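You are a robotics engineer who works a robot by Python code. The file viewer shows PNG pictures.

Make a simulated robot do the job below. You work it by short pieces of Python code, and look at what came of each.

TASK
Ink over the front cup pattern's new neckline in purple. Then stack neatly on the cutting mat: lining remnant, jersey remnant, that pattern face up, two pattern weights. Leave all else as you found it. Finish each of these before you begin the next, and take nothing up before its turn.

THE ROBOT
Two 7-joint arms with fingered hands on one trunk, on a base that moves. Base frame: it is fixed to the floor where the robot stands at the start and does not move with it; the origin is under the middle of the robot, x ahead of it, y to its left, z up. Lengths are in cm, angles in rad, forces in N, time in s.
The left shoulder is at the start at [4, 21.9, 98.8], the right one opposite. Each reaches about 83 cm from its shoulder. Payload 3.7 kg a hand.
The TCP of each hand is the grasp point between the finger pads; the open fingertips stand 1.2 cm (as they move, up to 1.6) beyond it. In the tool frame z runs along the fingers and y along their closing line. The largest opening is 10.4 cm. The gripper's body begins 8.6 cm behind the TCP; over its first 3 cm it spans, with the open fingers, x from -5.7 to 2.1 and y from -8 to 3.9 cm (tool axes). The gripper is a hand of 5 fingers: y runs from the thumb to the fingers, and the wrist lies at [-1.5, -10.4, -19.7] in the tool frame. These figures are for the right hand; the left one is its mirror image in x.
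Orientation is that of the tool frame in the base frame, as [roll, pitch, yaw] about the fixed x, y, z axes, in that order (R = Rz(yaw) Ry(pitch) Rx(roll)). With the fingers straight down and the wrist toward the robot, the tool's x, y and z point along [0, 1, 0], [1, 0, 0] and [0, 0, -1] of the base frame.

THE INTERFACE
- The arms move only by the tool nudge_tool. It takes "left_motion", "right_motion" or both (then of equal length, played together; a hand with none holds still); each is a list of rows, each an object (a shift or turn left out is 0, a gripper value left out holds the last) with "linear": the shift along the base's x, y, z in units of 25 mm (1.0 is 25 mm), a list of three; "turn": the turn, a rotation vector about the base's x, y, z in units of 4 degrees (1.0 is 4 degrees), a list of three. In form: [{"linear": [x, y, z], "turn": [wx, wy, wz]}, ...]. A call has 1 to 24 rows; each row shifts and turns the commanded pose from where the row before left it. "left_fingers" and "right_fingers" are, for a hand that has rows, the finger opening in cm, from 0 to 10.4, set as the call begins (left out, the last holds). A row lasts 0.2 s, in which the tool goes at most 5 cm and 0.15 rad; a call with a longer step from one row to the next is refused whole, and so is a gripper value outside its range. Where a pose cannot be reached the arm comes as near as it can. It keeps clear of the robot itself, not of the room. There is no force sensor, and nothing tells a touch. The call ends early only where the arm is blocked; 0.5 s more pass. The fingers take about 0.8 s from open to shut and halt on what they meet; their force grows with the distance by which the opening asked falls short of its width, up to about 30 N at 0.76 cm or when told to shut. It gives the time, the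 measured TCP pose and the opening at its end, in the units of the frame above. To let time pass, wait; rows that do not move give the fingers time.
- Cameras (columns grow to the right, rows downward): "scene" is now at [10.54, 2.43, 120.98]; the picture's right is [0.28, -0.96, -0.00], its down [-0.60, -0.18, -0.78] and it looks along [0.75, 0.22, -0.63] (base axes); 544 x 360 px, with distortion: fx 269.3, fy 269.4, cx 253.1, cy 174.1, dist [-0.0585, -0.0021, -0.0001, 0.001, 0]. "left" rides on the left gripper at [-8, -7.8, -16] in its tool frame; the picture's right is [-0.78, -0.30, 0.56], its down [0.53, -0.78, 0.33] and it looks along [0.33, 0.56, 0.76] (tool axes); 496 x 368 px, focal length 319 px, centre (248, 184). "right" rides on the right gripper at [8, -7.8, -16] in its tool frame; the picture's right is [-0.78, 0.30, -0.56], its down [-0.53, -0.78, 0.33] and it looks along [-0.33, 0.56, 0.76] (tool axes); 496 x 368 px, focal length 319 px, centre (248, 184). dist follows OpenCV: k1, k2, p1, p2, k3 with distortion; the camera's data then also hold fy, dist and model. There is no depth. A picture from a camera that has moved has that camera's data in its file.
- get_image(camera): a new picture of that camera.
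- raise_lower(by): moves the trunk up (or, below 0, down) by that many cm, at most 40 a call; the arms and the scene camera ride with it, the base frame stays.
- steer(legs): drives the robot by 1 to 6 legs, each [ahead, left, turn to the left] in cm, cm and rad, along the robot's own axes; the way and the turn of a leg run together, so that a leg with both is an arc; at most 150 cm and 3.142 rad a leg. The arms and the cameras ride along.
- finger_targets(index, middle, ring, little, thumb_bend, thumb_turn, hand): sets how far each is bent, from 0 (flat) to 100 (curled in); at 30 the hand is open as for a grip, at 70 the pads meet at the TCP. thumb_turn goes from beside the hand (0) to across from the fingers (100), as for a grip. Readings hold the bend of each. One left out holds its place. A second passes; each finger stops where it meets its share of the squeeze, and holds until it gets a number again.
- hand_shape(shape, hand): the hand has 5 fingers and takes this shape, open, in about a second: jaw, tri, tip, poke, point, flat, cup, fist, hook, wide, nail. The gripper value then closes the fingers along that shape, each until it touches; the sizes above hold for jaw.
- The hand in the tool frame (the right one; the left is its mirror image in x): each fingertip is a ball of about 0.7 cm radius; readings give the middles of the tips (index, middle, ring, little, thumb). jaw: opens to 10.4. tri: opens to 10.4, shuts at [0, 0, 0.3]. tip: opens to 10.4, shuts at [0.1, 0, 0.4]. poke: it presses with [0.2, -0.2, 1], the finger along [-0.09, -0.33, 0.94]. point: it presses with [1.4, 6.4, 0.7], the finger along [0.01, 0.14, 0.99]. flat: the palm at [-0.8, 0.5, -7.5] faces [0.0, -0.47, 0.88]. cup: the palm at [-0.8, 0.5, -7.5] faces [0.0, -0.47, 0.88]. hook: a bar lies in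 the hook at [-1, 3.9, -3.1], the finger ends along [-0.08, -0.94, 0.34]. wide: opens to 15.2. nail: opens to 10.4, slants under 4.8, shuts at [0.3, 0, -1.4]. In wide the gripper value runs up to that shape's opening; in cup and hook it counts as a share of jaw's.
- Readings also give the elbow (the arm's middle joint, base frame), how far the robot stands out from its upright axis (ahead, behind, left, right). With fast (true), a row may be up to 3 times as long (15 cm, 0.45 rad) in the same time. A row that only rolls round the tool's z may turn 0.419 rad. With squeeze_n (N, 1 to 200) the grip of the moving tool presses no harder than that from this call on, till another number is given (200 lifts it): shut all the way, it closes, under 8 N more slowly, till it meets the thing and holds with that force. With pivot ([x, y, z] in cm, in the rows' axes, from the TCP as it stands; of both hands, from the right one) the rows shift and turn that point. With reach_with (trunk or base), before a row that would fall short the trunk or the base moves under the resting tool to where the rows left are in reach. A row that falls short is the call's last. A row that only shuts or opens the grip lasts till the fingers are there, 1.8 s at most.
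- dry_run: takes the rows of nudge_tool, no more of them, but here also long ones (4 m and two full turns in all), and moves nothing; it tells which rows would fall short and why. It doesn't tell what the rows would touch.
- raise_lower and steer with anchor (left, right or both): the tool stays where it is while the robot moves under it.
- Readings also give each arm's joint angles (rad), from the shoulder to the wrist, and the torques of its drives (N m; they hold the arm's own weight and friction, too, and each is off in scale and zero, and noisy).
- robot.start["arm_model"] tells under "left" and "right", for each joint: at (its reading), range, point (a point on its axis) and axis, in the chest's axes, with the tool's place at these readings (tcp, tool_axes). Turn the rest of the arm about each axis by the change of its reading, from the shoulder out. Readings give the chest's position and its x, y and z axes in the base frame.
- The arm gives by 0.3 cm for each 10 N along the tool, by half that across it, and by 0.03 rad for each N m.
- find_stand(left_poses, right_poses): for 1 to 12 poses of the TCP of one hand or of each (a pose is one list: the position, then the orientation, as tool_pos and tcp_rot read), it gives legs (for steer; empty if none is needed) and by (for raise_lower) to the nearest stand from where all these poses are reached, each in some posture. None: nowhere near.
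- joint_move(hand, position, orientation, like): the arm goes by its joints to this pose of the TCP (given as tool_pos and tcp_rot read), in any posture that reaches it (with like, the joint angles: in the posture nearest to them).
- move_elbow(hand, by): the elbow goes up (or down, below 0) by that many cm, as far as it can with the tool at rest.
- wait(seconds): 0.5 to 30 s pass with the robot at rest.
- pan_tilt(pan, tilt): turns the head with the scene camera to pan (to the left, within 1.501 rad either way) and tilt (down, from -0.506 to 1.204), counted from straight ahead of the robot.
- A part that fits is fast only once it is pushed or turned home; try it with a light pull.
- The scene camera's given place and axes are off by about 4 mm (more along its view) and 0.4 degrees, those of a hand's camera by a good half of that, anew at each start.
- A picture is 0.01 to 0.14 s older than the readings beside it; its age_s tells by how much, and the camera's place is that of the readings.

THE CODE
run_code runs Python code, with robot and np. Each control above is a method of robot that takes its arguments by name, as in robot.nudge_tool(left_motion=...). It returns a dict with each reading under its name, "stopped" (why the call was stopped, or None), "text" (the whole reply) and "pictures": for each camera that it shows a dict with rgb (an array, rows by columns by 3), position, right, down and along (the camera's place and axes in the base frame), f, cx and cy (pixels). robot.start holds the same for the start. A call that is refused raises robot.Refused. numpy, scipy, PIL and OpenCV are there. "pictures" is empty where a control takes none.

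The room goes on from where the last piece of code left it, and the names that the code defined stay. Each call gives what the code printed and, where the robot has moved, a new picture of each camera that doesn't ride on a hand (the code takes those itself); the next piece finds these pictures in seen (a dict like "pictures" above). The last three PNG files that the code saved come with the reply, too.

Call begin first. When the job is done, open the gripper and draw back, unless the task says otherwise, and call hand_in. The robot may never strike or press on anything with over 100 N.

Request:
begin()

```text
The code runs in /workdir/runs/start0.
t: 0.0
left_tool_pos: [53.87, 24.16, 106.86]
left_tcp_rot: [-3.139, 0.001, 1.57]
left_grip_width: 10.35
left_shape: jaw
left_bend: [30.0, 30.0, 30.0, 30.0, 30.0, 97.0]
left_fingertips: [[-0.6, 5.79, 0.3], [1.1, 5.89, 0.4], [2.8, 5.99, 0.01], [4.23, 5.7, -1.91], [-0.02, -5.81, 0.19]]
left_joint angles: [1.7, 0.6, -0.747, 1.454, 1.049, -1.979, 0.564]
left_joint torques: [15.48, -1.16, 4.82, 0.96, -0.43, 0.62, -0.02]
left_elbow: [30.63, 38.87, 103.89]
right_tool_pos: [44.55, -20.54, 98.74]
right_tcp_rot: [-3.14, 0.001, 1.571]
right_grip_width: 10.38
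right_shape: jaw
right_bend: [30.0, 30.0, 30.0, 30.0, 30.0, 97.0]
right_fingertips: [[0.52, 5.81, 0.33], [-1.05, 5.97, 0.33], [-2.78, 5.89, 0.04], [-4.34, 5.72, -1.85], [0.05, -5.94, 0.17]]
right_joint angles: [1.59, 0.813, -0.853, 2.016, -1.869, 1.943, -2.15]
right_joint torques: [10.24, 0.26, 4.84, -2.21, -0.95, -0.64, 0.11]
right_elbow: [26.65, -43.78, 100.57]
trunk travel left (down, up): [-22.5, 24.6]
robot x, y, heading: [0.19, 0.0, 0.001]
stands out: [61.5, 42.7, 46.6, 51.6]
chest position: [0.27, 0.04, 98.74]
chest axes: [[1.0, 0.0, -0.0017], [0.0, 1.0, 0.0001], [0.0017, -0.0001, 1.0]]
head pan, tilt: [0.284, 0.675]
at 0 s; pictures: scene
```

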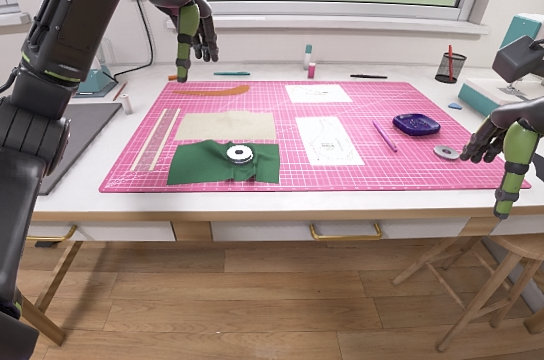

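```python
from PIL import Image
import cv2, json
print(robot.start.keys())
print(robot.start['arm_model'])
def save(p,name,s=2,crop=None):
    im=Image.fromarray(p['rgb'])
    if crop: im=im.crop(crop)
    im=im.resize((int(im.width*s),int(im.height*s)),Image.LANCZOS); im.save(name)
r=robot.get_image(camera='scene'); print(r.keys()); p=r['pictures']['scene']; print({k:v for k,v in p.items() if k!='rgb'})
save(p,'a.png',3)
for c in ['left','right']:
    q=robot.get_image(camera=c)['pictures'][c]; save(q,c+'.png',2); print({k:v for k,v in q.items() if k!='rgb'})
```

```text
dict_keys(['stopped', 'text', 't', 'left_tool_pos', 'left_tcp_rot', 'left_grip_width', 'left_shape', 'left_bend', 'left_fingertips', 'left_joint angles', 'left_joint torques', 'left_elbow', 'right_tool_pos', 'right_tcp_rot', 'right_grip_width', 'right_shape', 'right_bend', 'right_fingertips', 'right_joint angles', 'right_joint torques', 'right_elbow', 'trunk travel left (down, up)', 'robot x, y, heading', 'stands out', 'chest position', 'chest axes', 'head pan, tilt', 'pictures', 'arm_model'])
{'left': {'at': [1.69925, 0.60109, -0.747, 1.45438, 1.04894, -1.97885, 0.56426], 'range': [[-1.15192, 2.96706], [-0.40143, 2.56563], [-2.56563, 2.56563], [0.03491, 2.51327], [-2.86234, 2.86234], [-2.00713, 2.00713], [-3.00197, 3.00197]], 'point': [[3.83, 15.07, 0.06], [3.83, 21.92, 0.06], [11.61, 27.3, 1.08], [30.34, 38.74, 5.01], [35.45, 35.39, 12.4], [42.99, 25.62, 28.02], [46.31, 25.62, 23.63]], 'axis': [[0.0, -1.0, 0.0001], [-0.1298, 0.0001, 0.9915], [-0.8177, -0.5656, -0.107], [0.4997, -0.6052, -0.6198], [-0.3789, 0.4907, -0.7846], [-0.4263, -0.8451, -0.3227], [-0.6036, 0.0, 0.7973]], 'slides': [False, False, False, False, False, False, False], 'tcp': [53.48, 24.12, 8.32], 'tool_axes': [[-0.0001, 1.0, -0.0001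], [1.0, 0.0001, 0.0022], [0.0022, -0.0001, -1.0]]}, 'right': {'at': [1.58965, 0.81402, -0.85399, 2.01516, -1.86837, 1.9422, -2.14955], 'range': [[-1.15192, 2.96706], [-0.40143, 2.56563], [-2.56563, 2.56563], [0.03491, 2.51327], [-2.86234, 2.86234], [-2.00713, 2.00713], [-3.00197, 3.00197]], 'point': [[3.83, -15.06, 0.07], [3.83, -21.91, 0.07], [10.36, -28.83, 0.2], [26.67, -43.94, 1.85], [30.13, -37.5, 8.05], [33.86, -21.97, 19.93], [37.18, -21.97, 15.55]], 'axis': [[0.0, -1.0, 0.0001], [0.0206, -0.0001, -0.9998], [0.6864, -0.7271, 0.0142], [-0.4931, -0.451, 0.744], [0.1875, 0.78, 0.5971], [-0.6676, 0.5471, -0.505], [0.6033, 0.0002, -0.7975]], 'slides': [False, False, False, False, False, False, False], 'tcp': [44.35, -20.46, 0.23], 'tool_axes': [[-0.0001, 1.0, 0.0002], [1.0, 0.0001, 0.0019], [0.0019, 0.0002, -1.0]]}}
dict_keys(['stopped', 'text', 'taken', 'pictures'])
{'position': array([ 10.54,   2.43, 120.98]), 'right': array([ 2.803e-01, -9.599e-01, -5.000e-04]), 'down': array([-0.6015, -0.1752, -0.7794]), 'along': array([ 0.7481,  0.2188, -0.6265]), 'f': 269.3, 'cx': 253.1, 'cy': 174.1, 'fy': 269.4, 'dist': array([-0.0585, -0.0021, -0.0001,  0.001 ,  0.    ]), 'model': 'radial', 'age_s': 0.038}
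{'position': array([ 46.17,  15.92, 122.79]), 'right': array([-0.2961, -0.7758, -0.5573]), 'down': array([-0.7769,  0.5351, -0.3321]), 'along': array([ 0.5558,  0.3346, -0.7611]), 'f': 318.7, 'cx': 248.0, 'cy': 184.0, 'age_s': 0.016}
{'position': array([ 36.97, -12.61, 114.78]), 'right': array([ 0.2976, -0.7757,  0.5564]), 'down': array([-0.7782, -0.5348, -0.3293]), 'along': array([ 0.553 , -0.3351, -0.7628]), 'f': 318.7, 'cx': 248.0, 'cy': 184.0, 'age_s': 0.038}
at 0 s; pictures: a.png, left.png, right.png
```

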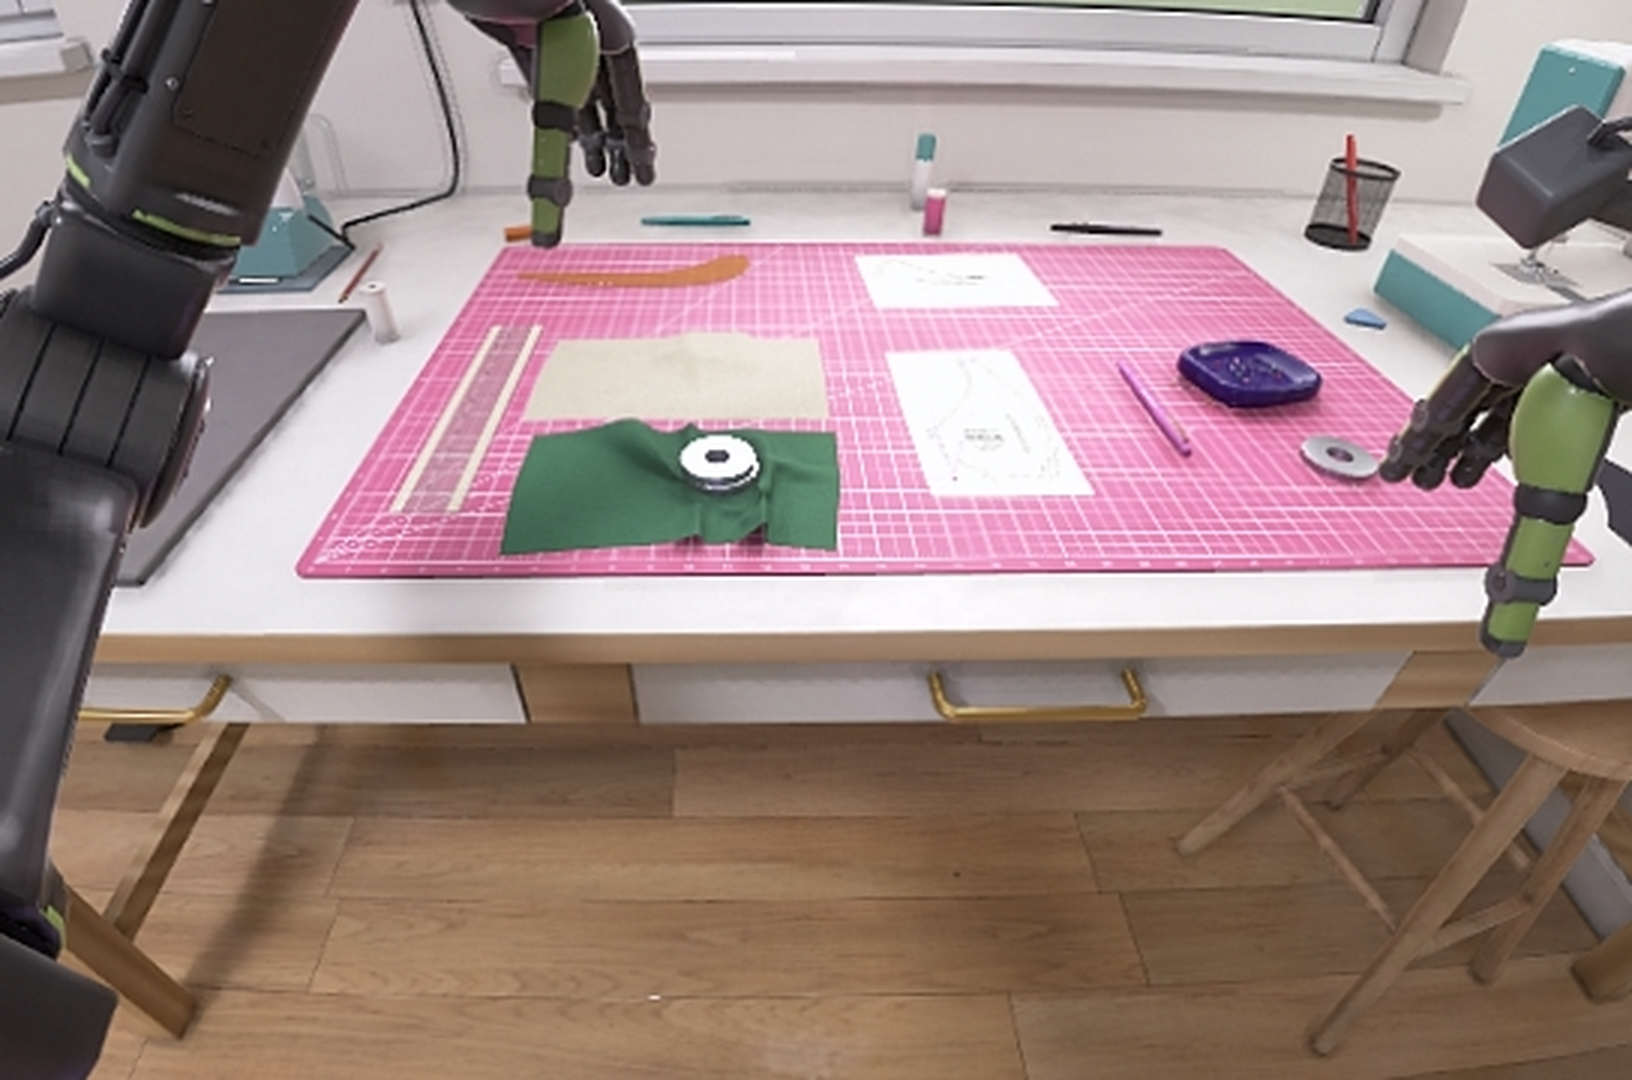

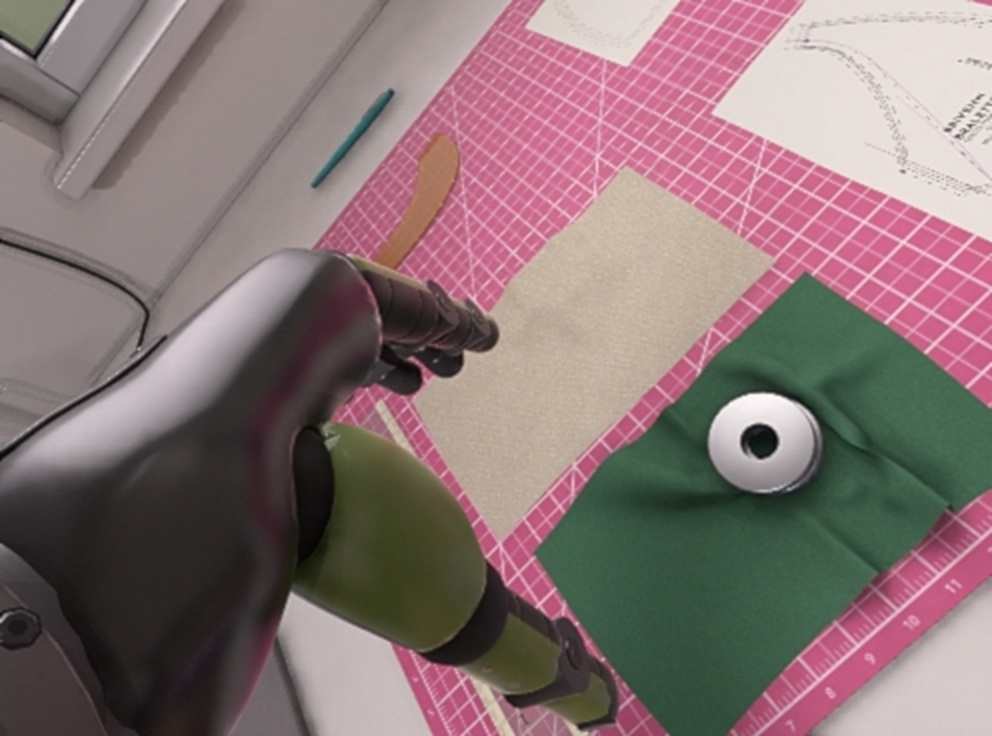

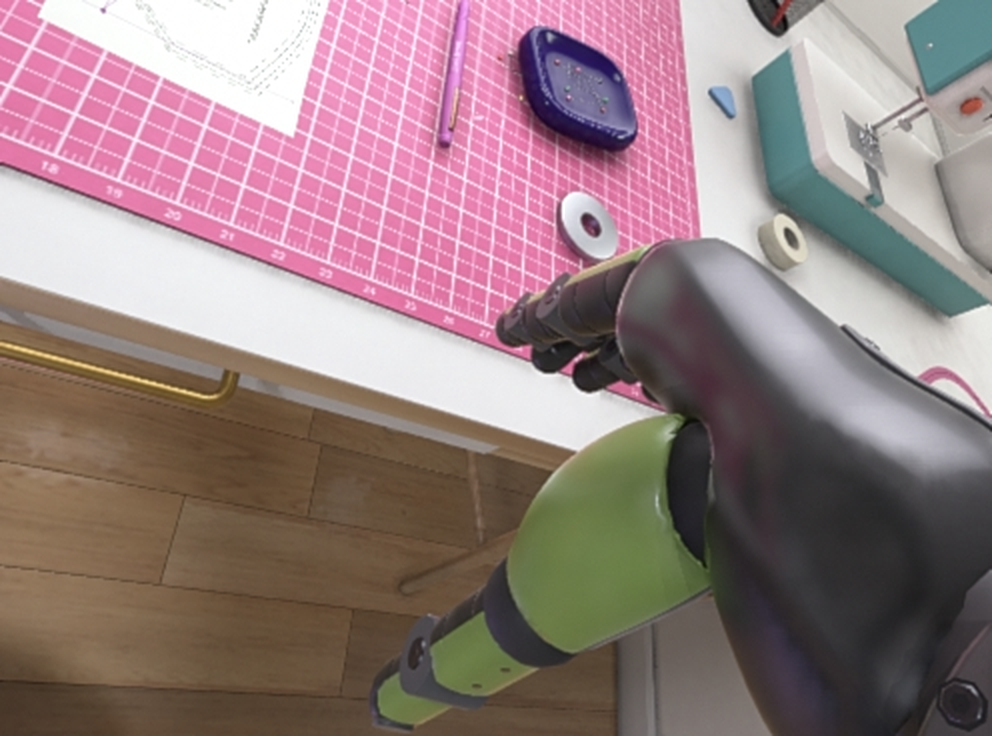

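```python
from scipy.spatial.transform import Rotation as Rot
def ray(p,u,v):
    fy=p.get('fy',p['f'])
    if 'dist' in p:
        K=np.array([[p['f'],0,p['cx']],[0,fy,p['cy']],[0,0,1.]])
        x,y=cv2.undistortPoints(np.array([[[u,v]]],float),K,np.array(p['dist'],float))[0,0]
    else: x,y=(u-p['cx'])/p['f'],(v-p['cy'])/fy
    d=np.array(p['along'])+x*np.array(p['right'])+y*np.array(p['down'])
    return np.array(p['position'],float),d/np.linalg.norm(d)
def onz(p,u,v,z):
    o,d=ray(p,u,v); return o+d*(z-o[2])/d[2]
def proj(p,P):
    P=np.asarray(P,float); D=P-np.array(p['position'])
    z=D@np.array(p['along']); x=D@np.array(p['right'])/z; y=D@np.array(p['down'])/z
    if 'dist' in p:
        k1,k2,p1,p2,k3=p['dist']; r2=x*x+y*y; k=1+k1*r2+k2*r2*r2+k3*r2**3
        x,y=x*k+2*p1*x*y+p2*(r2+2*x*x), y*k+p1*(r2+2*y*y)+2*p2*x*y
    return np.stack([p['cx']+p['f']*x,p['cy']+p.get('fy',p['f'])*y],-1)
def tri(obs):
    A=np.zeros((3,3));b=np.zeros(3);rs=[]
    for p,u,v in obs:
        o,d=ray(p,u,v);M=np.eye(3)-np.outer(d,d);A+=M;b+=M@o;rs.append((o,M))
    X=np.linalg.solve(A,b); return X,[round(float(np.linalg.norm(M@(X-o))),3) for o,M in rs]
def pic(c): return robot.get_image(camera=c)['pictures'][c]
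S0=pic('scene');L0=pic('left');R0=pic('right')
np.set_printoptions(precision=2,suppress=True)
print(tri([(S0,887/3,352/3),(L0,713/2,113/2)]))
print(tri([(S0,1094/3,493/3),(R0,293/2,136/2)]))
print(tri([(S0,820/3,339/3),(L0,626/2,166/2)]))
print(tri([(S0,837/3,432/3),(L0,806/2,272/2)]))
print(tri([(S0,1340/3,457/3),(R0,591/2,226/2)]))
print(tri([(S0,717/3,456/3),(L0,759/2,441/2)]))
```

```text
(array([79.97,  9.9 , 86.37]), [0.406, 0.406])
(array([64.78, -8.49, 84.24]), [0.2, 0.2])
(array([81.26, 16.6 , 86.12]), [0.399, 0.399])
(array([65.92, 11.64, 85.73]), [0.405, 0.405])
(array([ 75.86, -29.  ,  84.36]), [0.325, 0.325])
(array([57.91, 19.03, 87.11]), [0.524, 0.524])
at 0 s; pictures: none, as the robot has not moved
```

```python
def ortho(p,z,xr,yr,s=10,name=None,grid=5,th=0.0,org=(0,0)):
    # top view: up = +x, left = +y
    xs=np.arange(xr[1],xr[0],-1/s); ys=np.arange(yr[1],yr[0],-1/s)
    X,Y=np.meshgrid(xs,ys,indexing='ij')
    c,sn=np.cos(th),np.sin(th)
    P=np.stack([org[0]+c*X-sn*Y,org[1]+sn*X+c*Y,np.full_like(X,z)],-1)
    uv=proj(p,P).astype(np.float32)
    dep=(P-np.array(p['position']))@np.array(p['along'])
    uv[dep<=1]=-100
    im=cv2.remap(p['rgb'],uv[...,0],uv[...,1],cv2.INTER_CUBIC)
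    if grid:
        im=im.copy()
        for x in np.arange(np.ceil(xr[0]/grid)*grid,xr[1],grid):
            r=int(round((xr[1]-x)*s)); cv2.line(im,(0,r),(12,r),(0,0,255),1); cv2.putText(im,'%g'%x,(14,r+4),0,0.45,(0,0,255),1)
            for y in np.arange(np.ceil(yr[0]/grid)*grid,yr[1],grid):
                cv2.circle(im,(int(round((yr[1]-y)*s)),r),1,(0,0,255),-1)
        for y in np.arange(np.ceil(yr[0]/grid)*grid,yr[1],grid):
            cc=int(round((yr[1]-y)*s)); cv2.line(im,(cc,0),(cc,12),(0,0,255),1); cv2.putText(im,'%g'%y,(cc-10,26),0,0.45,(0,0,255),1)
    if name: Image.fromarray(im).save(name)
    return im
for uv in [(300,575),(1592,565),(1222,247),(505,246),(110,636),(1480,620)]:
    print(onz(S0,uv[0]/3,uv[1]/3,85))
ortho(S0,85,(25,130),(-70,75),10,'a.png');
```

```text
[39.46 43.02 85.  ]
[ 65.46 -43.52  85.  ]
[124.69 -26.45  85.  ]
[98.12 61.63 85.  ]
[31.08 51.08 85.  ]
[ 56.84 -32.56  85.  ]
at 0 s; pictures: a.png
```

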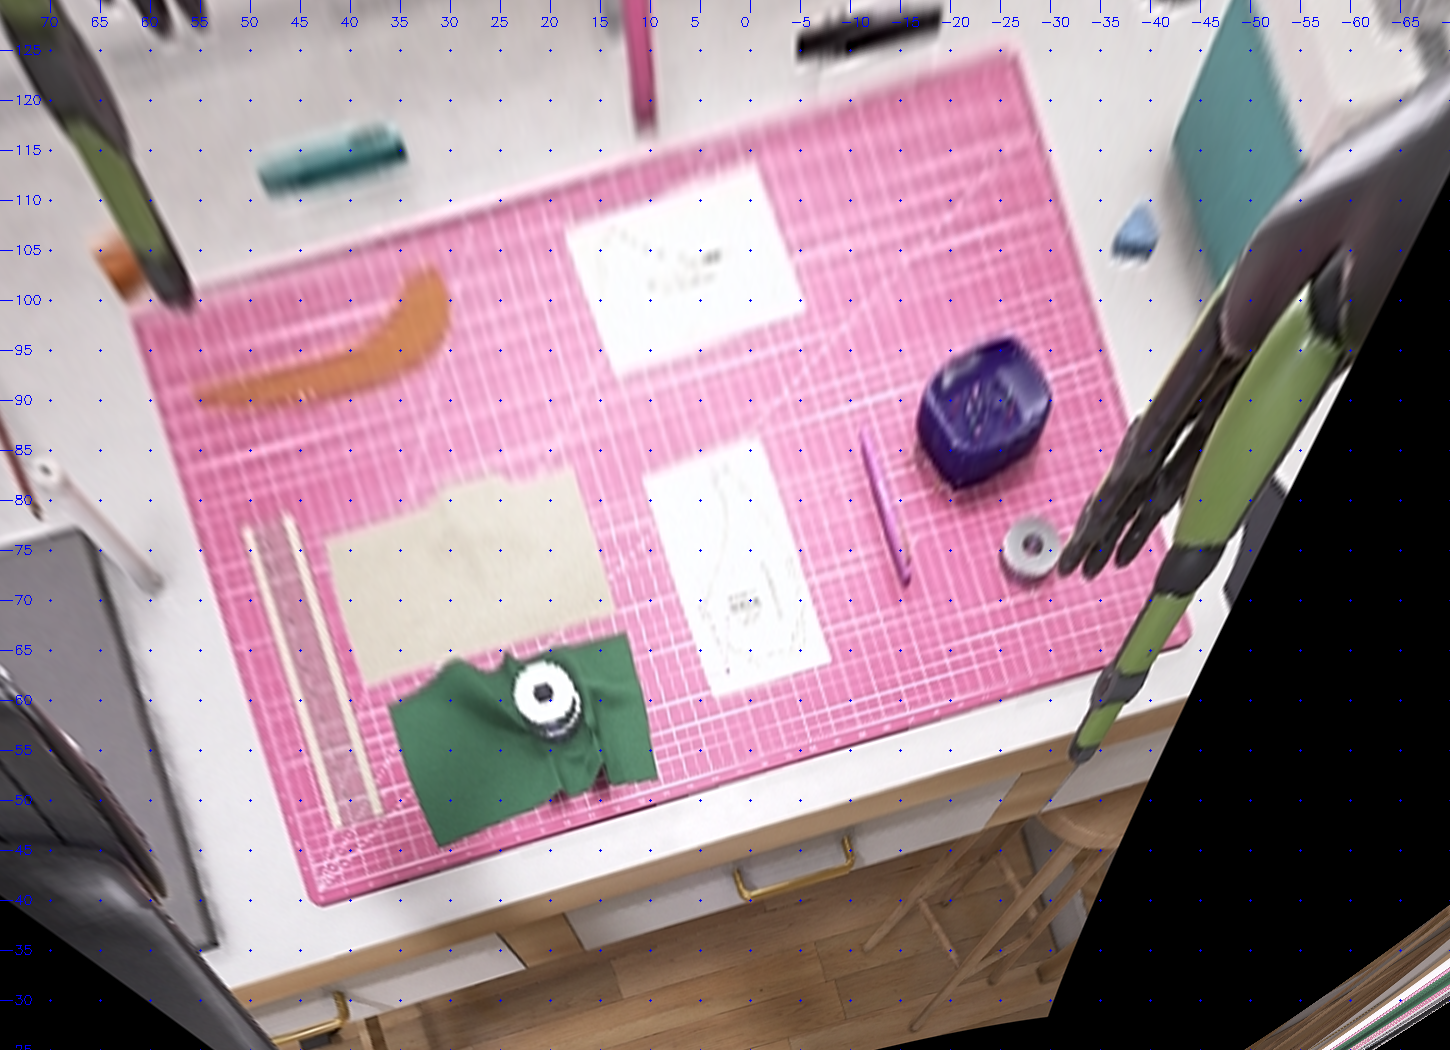

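```python
ims=[]
for pan,tilt in [(1.0,0.6),(-0.5,0.6),(0.28,1.2),(0.28,0.3)]:
    r=robot.pan_tilt(pan=pan,tilt=tilt)
    ims.append(pic('scene')['rgb'])
im=np.vstack([np.hstack(ims[:2]),np.hstack(ims[2:])])
Image.fromarray(im).resize((1632,1080),Image.LANCZOS).save('a.png')
r=robot.pan_tilt(pan=0.28,tilt=0.675)
print(r['text'])
```

```text
t: 7.8
left_tool_pos: [53.89, 24.13, 106.85]
left_tcp_rot: [-3.139, 0.001, 1.57]
left_grip_width: 10.35
left_shape: jaw
left_bend: [30.0, 30.0, 30.0, 30.0, 30.0, 97.0]
left_fingertips: [[-0.6, 5.79, 0.3], [1.1, 5.89, 0.4], [2.8, 5.99, 0.01], [4.23, 5.7, -1.91], [-0.02, -5.81, 0.19]]
left_joint angles: [1.7, 0.6, -0.747, 1.452, 1.049, -1.979, 0.564]
left_joint torques: [16.17, -1.14, 4.93, 1.33, -0.45, 0.61, -0.03]
left_elbow: [30.63, 38.87, 103.89]
right_tool_pos: [44.56, -20.58, 98.74]
right_tcp_rot: [-3.14, 0.001, 1.571]
right_grip_width: 10.38
right_shape: jaw
right_bend: [30.0, 30.0, 30.0, 30.0, 30.0, 97.0]
right_fingertips: [[0.52, 5.81, 0.33], [-1.05, 5.97, 0.33], [-2.78, 5.89, 0.04], [-4.34, 5.72, -1.85], [0.05, -5.94, 0.17]]
right_joint angles: [1.59, 0.815, -0.853, 2.014, -1.868, 1.943, -2.15]
right_joint torques: [10.13, 0.54, 4.86, -2.26, -0.96, -0.64, 0.1]
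right_elbow: [26.88, -44.11, 100.56]
trunk travel left (down, up): [-22.5, 24.6]
robot x, y, heading: [0.19, 0.0, 0.001]
stands out: [61.5, 42.8, 46.6, 51.7]
chest position: [0.27, 0.04, 98.74]
chest axes: [[1.0, 0.0, -0.0017], [0.0, 1.0, 0.0001], [0.0017, -0.0001, 1.0]]
head pan, tilt: [0.279, 0.675]
at 8 s; pictures: scene, a.png
```

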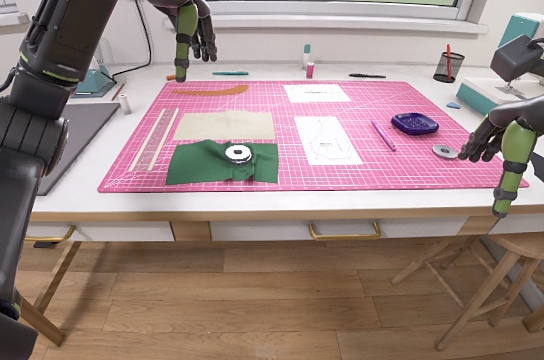

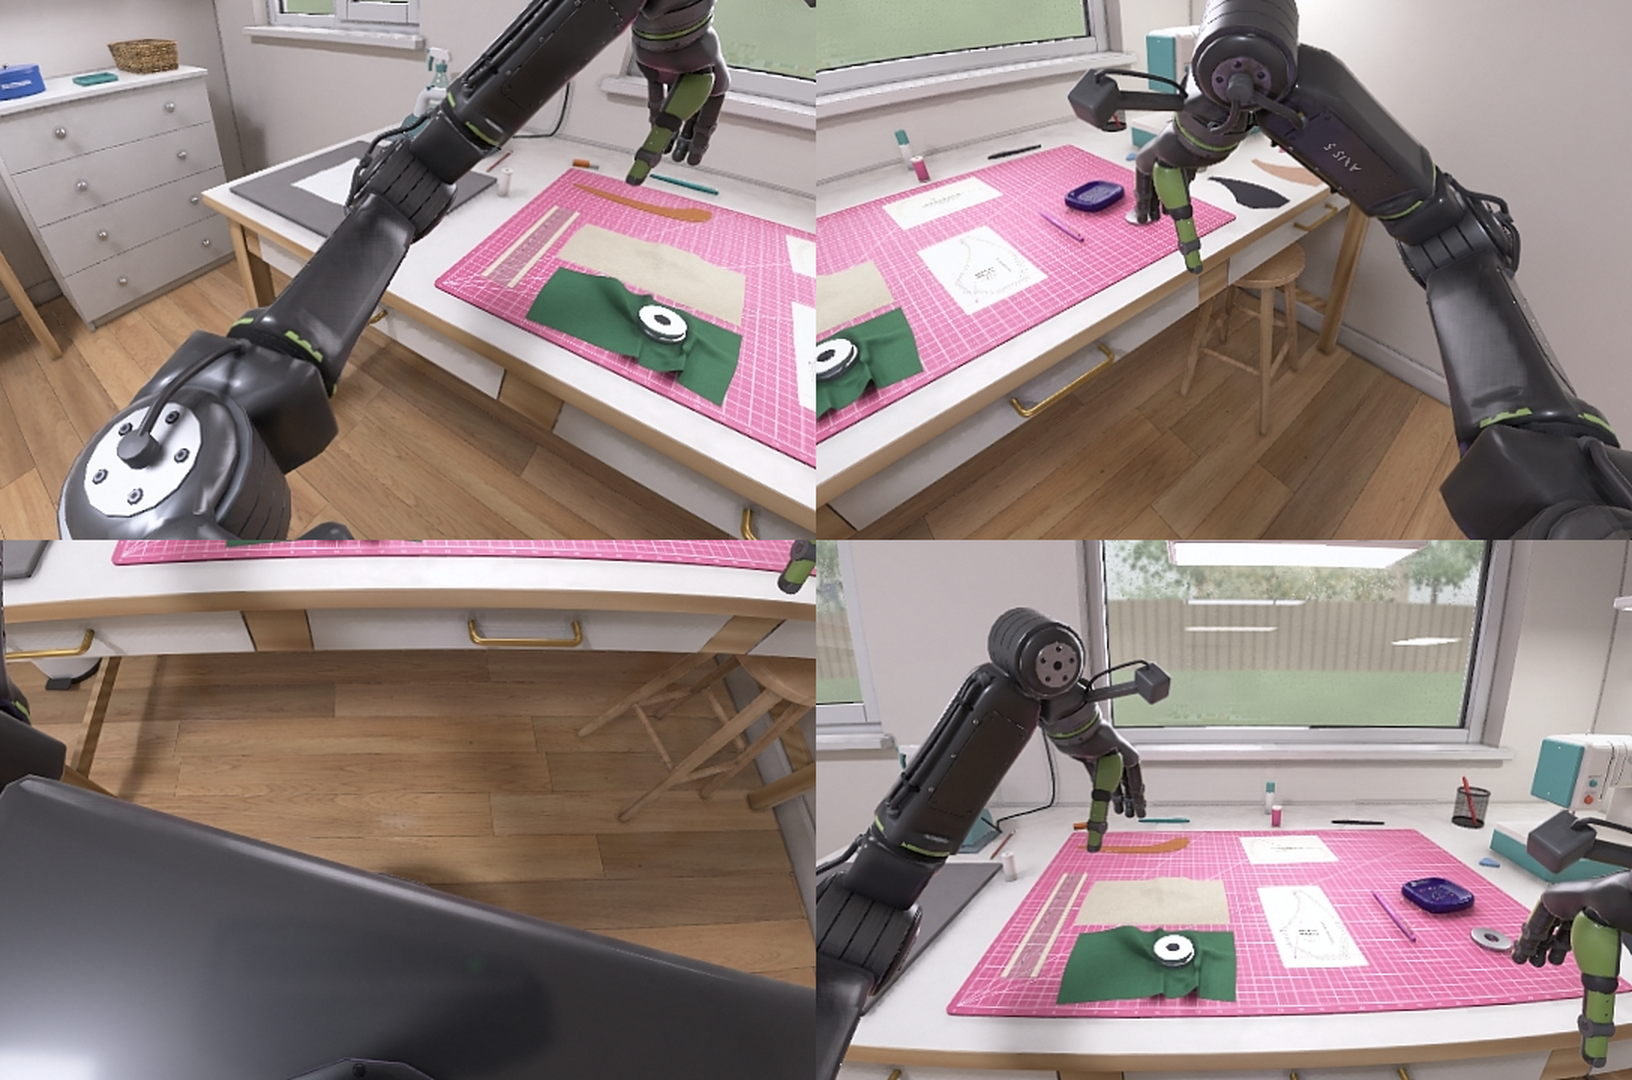

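```python
r=robot.raise_lower(by=10)
r=robot.steer(legs=[[0,0,0.29],[12,-10,0]])
print(r['text'])
r=robot.pan_tilt(pan=0,tilt=0.8)
save(pic('scene'),'a.png',3)
```

```text
t: 12.6
left_tool_pos: [59.05, 32.17, 116.77]
left_tcp_rot: [-3.137, 0.001, 1.863]
left_grip_width: 10.36
left_shape: jaw
left_bend: [30.0, 30.0, 30.0, 30.0, 30.0, 97.0]
left_fingertips: [[-0.6, 5.79, 0.3], [1.1, 5.89, 0.4], [2.8, 5.99, 0.01], [4.23, 5.7, -1.91], [-0.02, -5.81, 0.19]]
left_joint angles: [1.705, 0.602, -0.752, 1.452, 1.054, -1.979, 0.565]
left_joint torques: [16.43, -0.15, 5.19, 1.46, -0.31, 0.54, 0.04]
left_elbow: [32.42, 39.64, 113.56]
right_tool_pos: [63.06, -13.09, 108.72]
right_tcp_rot: [-3.139, -0.001, 1.862]
right_grip_width: 10.38
right_shape: jaw
right_bend: [30.0, 30.0, 30.0, 30.0, 30.0, 97.0]
right_fingertips: [[0.52, 5.81, 0.33], [-1.05, 5.97, 0.33], [-2.78, 5.89, 0.04], [-4.34, 5.72, -1.85], [0.05, -5.94, 0.17]]
right_joint angles: [1.595, 0.815, -0.857, 2.014, -1.862, 1.943, -2.149]
right_joint torques: [10.55, 1.06, 4.95, -1.97, -0.84, -0.57, 0.13]
right_elbow: [52.52, -40.46, 110.48]
trunk travel left (down, up): [-32.4, 14.7]
robot x, y, heading: [14.39, -6.49, 0.295]
stands out: [61.5, 38.7, 46.7, 51.7]
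chest position: [14.6, -6.14, 108.65]
chest axes: [[0.958, 0.2868, -0.0022], [-0.2868, 0.958, 0.0002], [0.0022, 0.0005, 1.0]]
head pan, tilt: [0.279, 0.677]
at 14 s; pictures: scene, a.png
```

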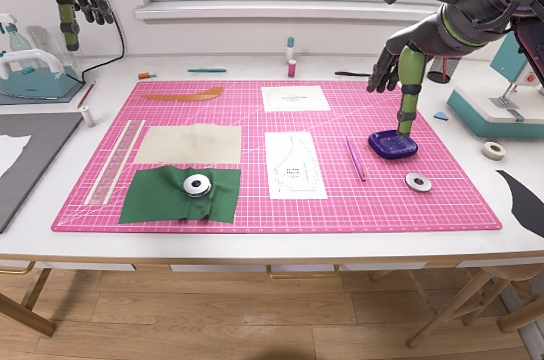

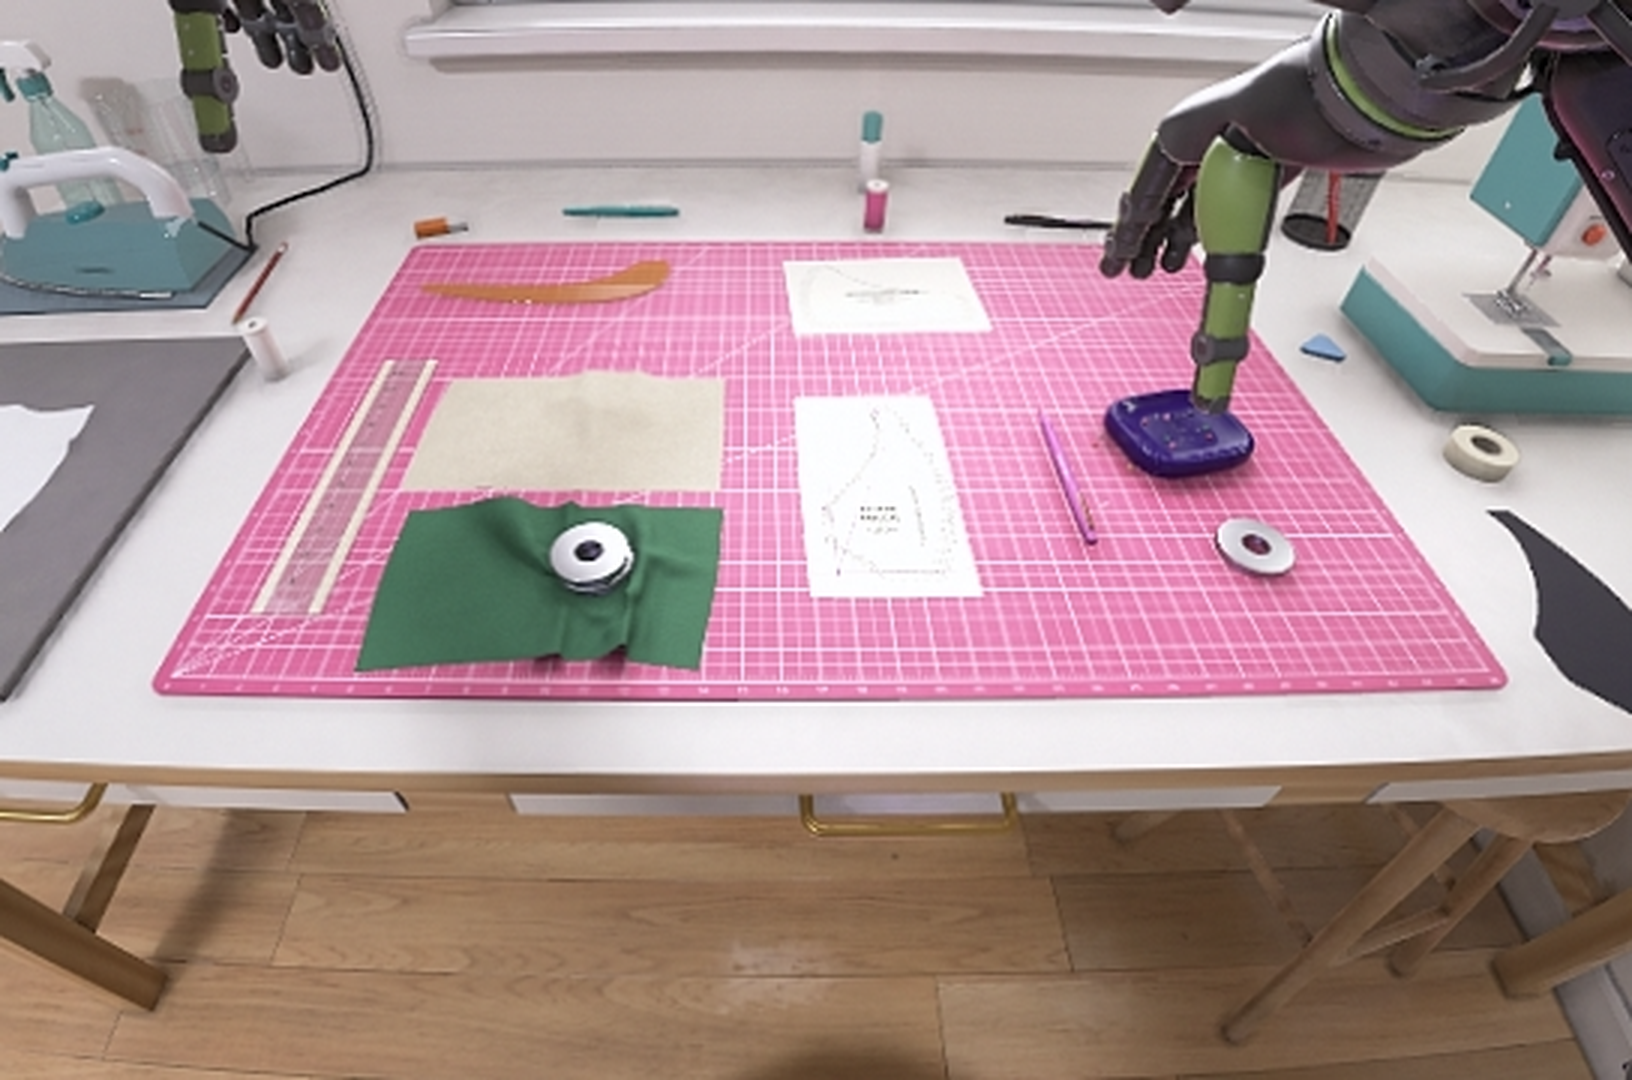

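```python
TH=0.29
RT=Rot.from_euler('z',TH).as_matrix()   # table->base
def toT(p):
    q=dict(p)
    for k in ['position','right','down','along']: q[k]=RT.T@np.array(p[k],float)
    return q
ST={'r':r}
def upd(r):
    if 'right_tool_pos' in r: ST['r']=r
    if r.get('stopped'): print('STOPPED:',r['stopped'])
    return r
def pose(h):
    r=ST['r']; return RT.T@np.array(r[h+'_tool_pos']), RT.T@Rot.from_euler('xyz',r[h+'_tcp_rot']).as_matrix()
def pic(c):
    q=toT(robot.get_image(camera=c)['pictures'][c])
    if c!='scene': q['tp'],q['tR']=pose(c)
    return q
RD=np.array([[0,1,0],[1,0,0],[0,0,-1.]]).T   # fingers down
def rot(ax,deg): return Rot.from_euler(ax,deg,degrees=True).as_matrix()
def mkrows(p0,R0,wps,step=2.5,astep=0.1,n=None):
    rows=[]
    for p1,R1 in wps:
        p1=np.array(p1,float)
        d=RT@(p1-p0); w=RT@Rot.from_matrix(R1@R0.T).as_rotvec()
        k=n or max(1,int(np.ceil(max(np.linalg.norm(d)/step,np.linalg.norm(w)/astep)-1e-9)))
        rows+=[{'linear':(d/k/2.5).tolist(),'turn':(np.degrees(w)/k/4).tolist()}]*k
        p0,R0=p1,R1
    return rows
def play(h,rows,fingers=None,**kw):
    for i in range(0,len(rows),24):
        a={h+'_motion':rows[i:i+24]}; a.update(kw)
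        if fingers is not None and i==0: a[h+'_fingers']=fingers
        r=upd(robot.nudge_tool(**a))
        if r['stopped']: break
    return r
def go(h,p=None,R=None,step=2.5,astep=0.1,fingers=None,quiet=False,**kw):
    p0,R0=pose(h)
    p=p0 if p is None else np.array(p,float); R=R0 if R is None else R
    r=play(h,mkrows(p0,R0,[(p,R)],step,astep),fingers,**kw)
    p1,R1=pose(h)
    if not quiet: print(h,'at',p1,'err',p1-p,'ang',round(np.degrees(Rot.from_matrix(R1@R.T).magnitude()),2),'w',r[h+'_grip_width'])
    return r
def dry(h,wps):
    p0,R0=pose(h); rows=mkrows(p0,R0,wps,n=max(1,24//len(wps)//2))
    r=robot.dry_run(**{h+'_motion':rows}); print(r['text']); return r
upd(robot.wait(seconds=0.5))
print(pose('right'),pose('left'))
S1=pic('scene')
ortho(S1,85,(40,125),(-75,50),11,'a.png');
CAM={}
for h in ['left','right']:
    q=pic(h); p,R=pose(h); CAM[h]=(R.T@(q['position']-p), R.T@np.stack([q['right'],q['down'],q['along']],1)); print(CAM[h])
```

```text
(array([ 56.68, -30.55, 108.73]), array([[-0.,  1., -0.],
       [ 1.,  0.,  0.],
       [ 0., -0., -1.]])) (array([ 65.77,  13.98, 116.78]), array([[-0.,  1., -0.],
       [ 1.,  0., -0.],
       [-0., -0., -1.]]))
(array([ -7.99,  -7.8 , -15.9 ]), array([[-0.77,  0.54,  0.33],
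       [-0.3 , -0.78,  0.56],
       [ 0.56,  0.33,  0.76]]))
(array([  8.06,  -7.66, -15.91]), array([[-0.78, -0.53, -0.34],
       [ 0.3 , -0.78,  0.55],
       [-0.56,  0.33,  0.76]]))
at 14 s; pictures: scene, a.png
```

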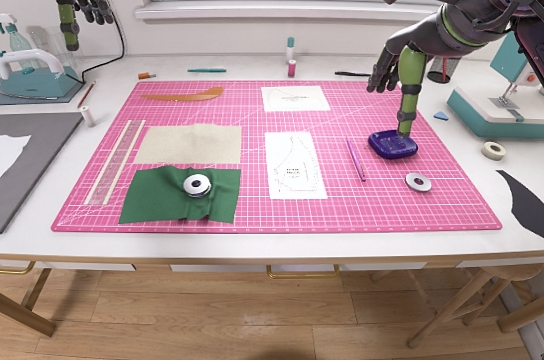

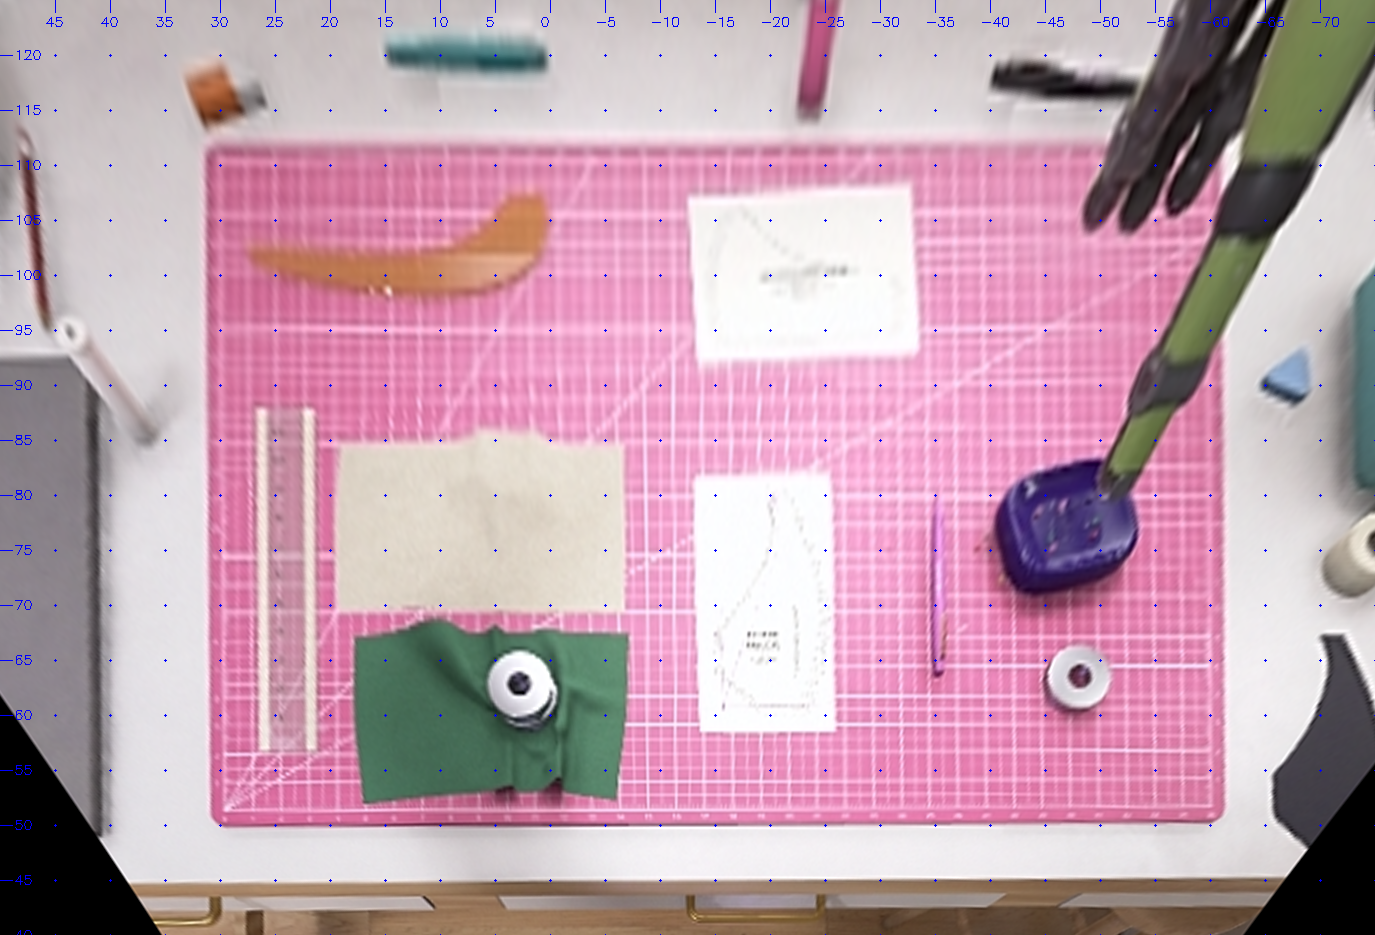

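```python
def tilted(h,frac,R0=RD):
    a=R0@CAM[h][1][:,2]; t=np.array([0,0,-1.]); ax=np.cross(a,t); ang=np.arcsin(np.linalg.norm(ax)); 
    return Rot.from_rotvec(ax/np.linalg.norm(ax)*ang*frac).as_matrix()@R0
def campose(h,target,dist,R,uv=(170,150)):
    d=R@CAM[h][1]@np.array([(uv[0]-248)/318.7,(uv[1]-184)/318.7,1]); d/=np.linalg.norm(d)
    c=np.array(target,float)-d*dist
    return c-R@CAM[h][0]
R1=tilted('right',0.4)
p1=campose('right',(70,-19.5,85),28,R1,(150,150)); print(p1)
dry('right',[(p1,R1)])
```

```text
[ 65.1  -27.69  93.31]
every row is in reach
right fingertips at the last pose, as now bent (base frame): [[75.3, -5.6, 91.9], [75.8, -7.2, 91.5], [76.4, -8.9, 91.7], [77.1, -10.5, 93.3], [64.6, -9.7, 94.7]]
at 14 s; pictures: scene
```

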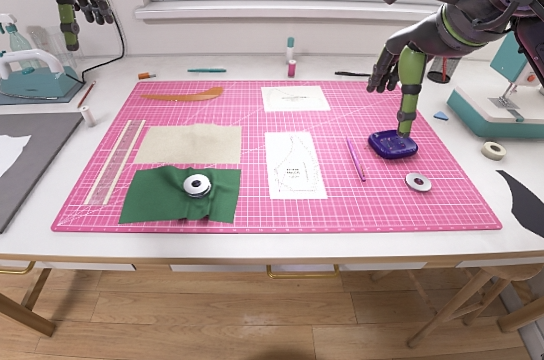

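```python
r=go('right',p1,R1)
print(r['right_joint angles'],r['right_elbow'])
A1=pic('right'); save(A1,'a.png',3)
ortho(A1,85,(55,85),(-40,-8),35,'b.png');
```

```text
right at [ 65.23 -27.81  93.25] err [ 0.13 -0.12 -0.06] ang 0.45 w 10.37
[1.361, 0.745, -1.098, 1.681, -1.925, 1.552, -2.253] [53.27, -38.65, 105.05]
at 17 s; pictures: scene, a.png, b.png
```

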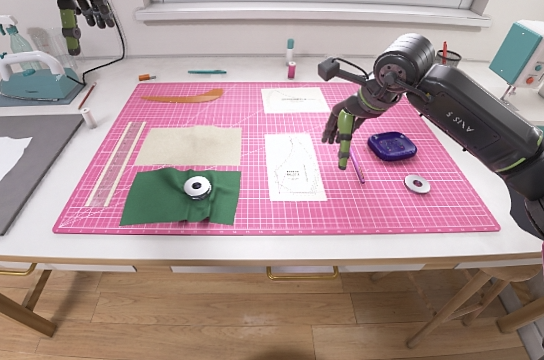

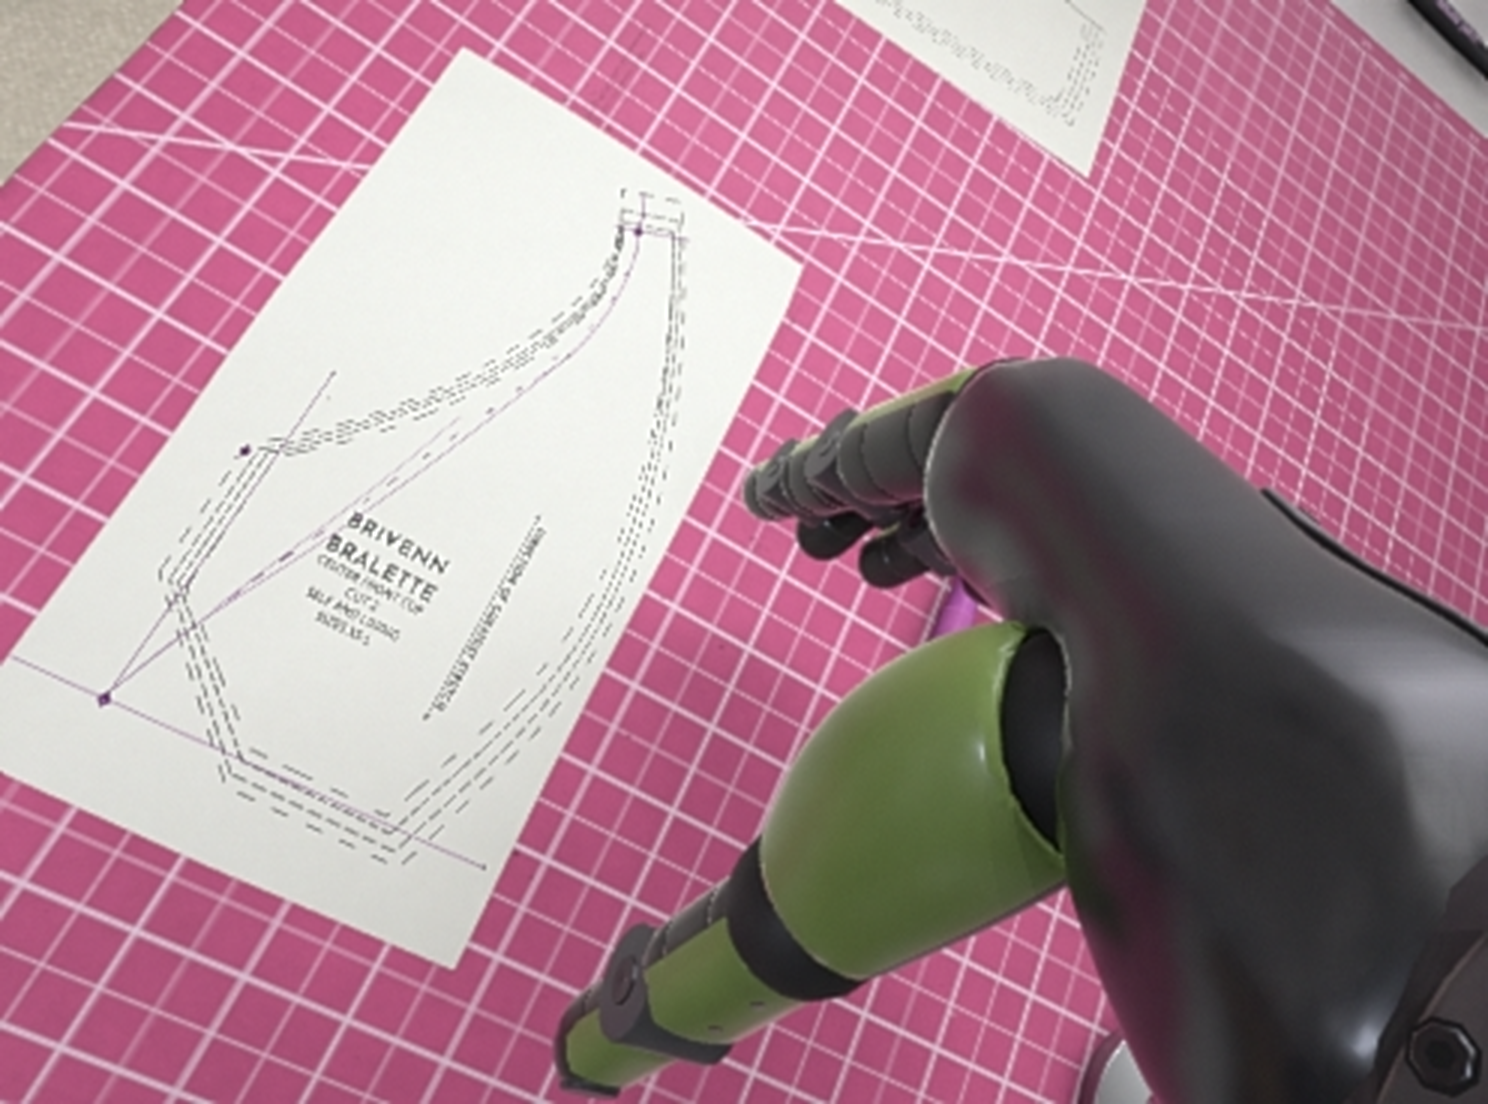

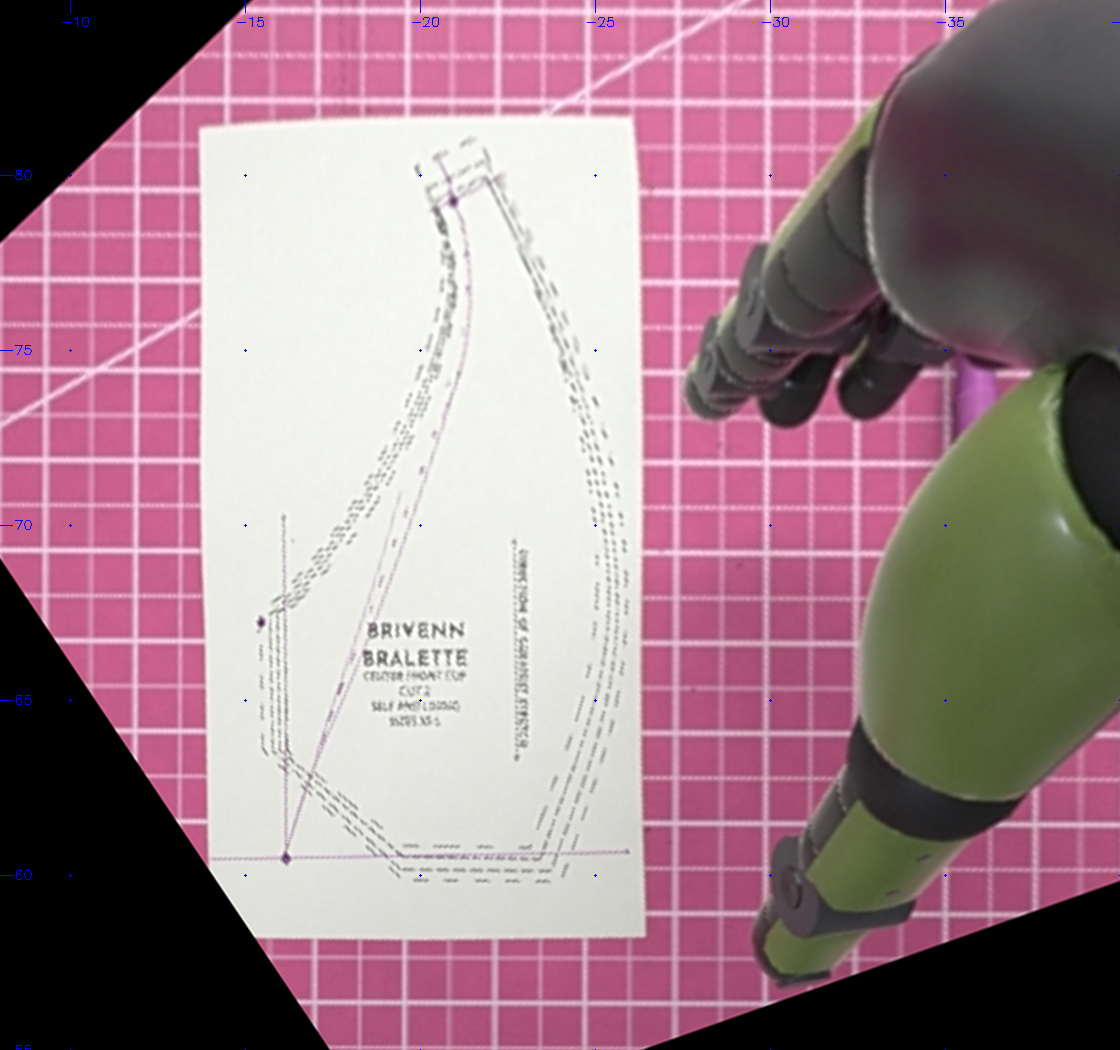

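```python
R2=tilted('right',0.1)
p2=campose('right',(98,-23,85),28,R2,(170,150)); print(p2)
p2[2]=max(p2[2],91)
r=go('right',p2+[0,0,2],R2)
A2=pic('right'); 
ortho(A2,85,(88,112),(-38,-8),35,'b.png');
p3=campose('right',(72,-35,85),28,R1,(150,150)); print(p3)
r=go('right',p3+[0,0,1.5],R1)
A3=pic('right'); save(A3,'a.png',3)
```

```text
[ 90.84 -28.94  92.67]
right at [ 85.68 -28.54  94.35] err [-5.17  0.39 -0.32] ang 2.74 w 10.37
[ 67.1  -43.19  93.31]
right at [ 67.17 -43.32  94.79] err [ 0.07 -0.12 -0.02] ang 0.62 w 10.37
at 22 s; pictures: scene, b.png, a.png
```

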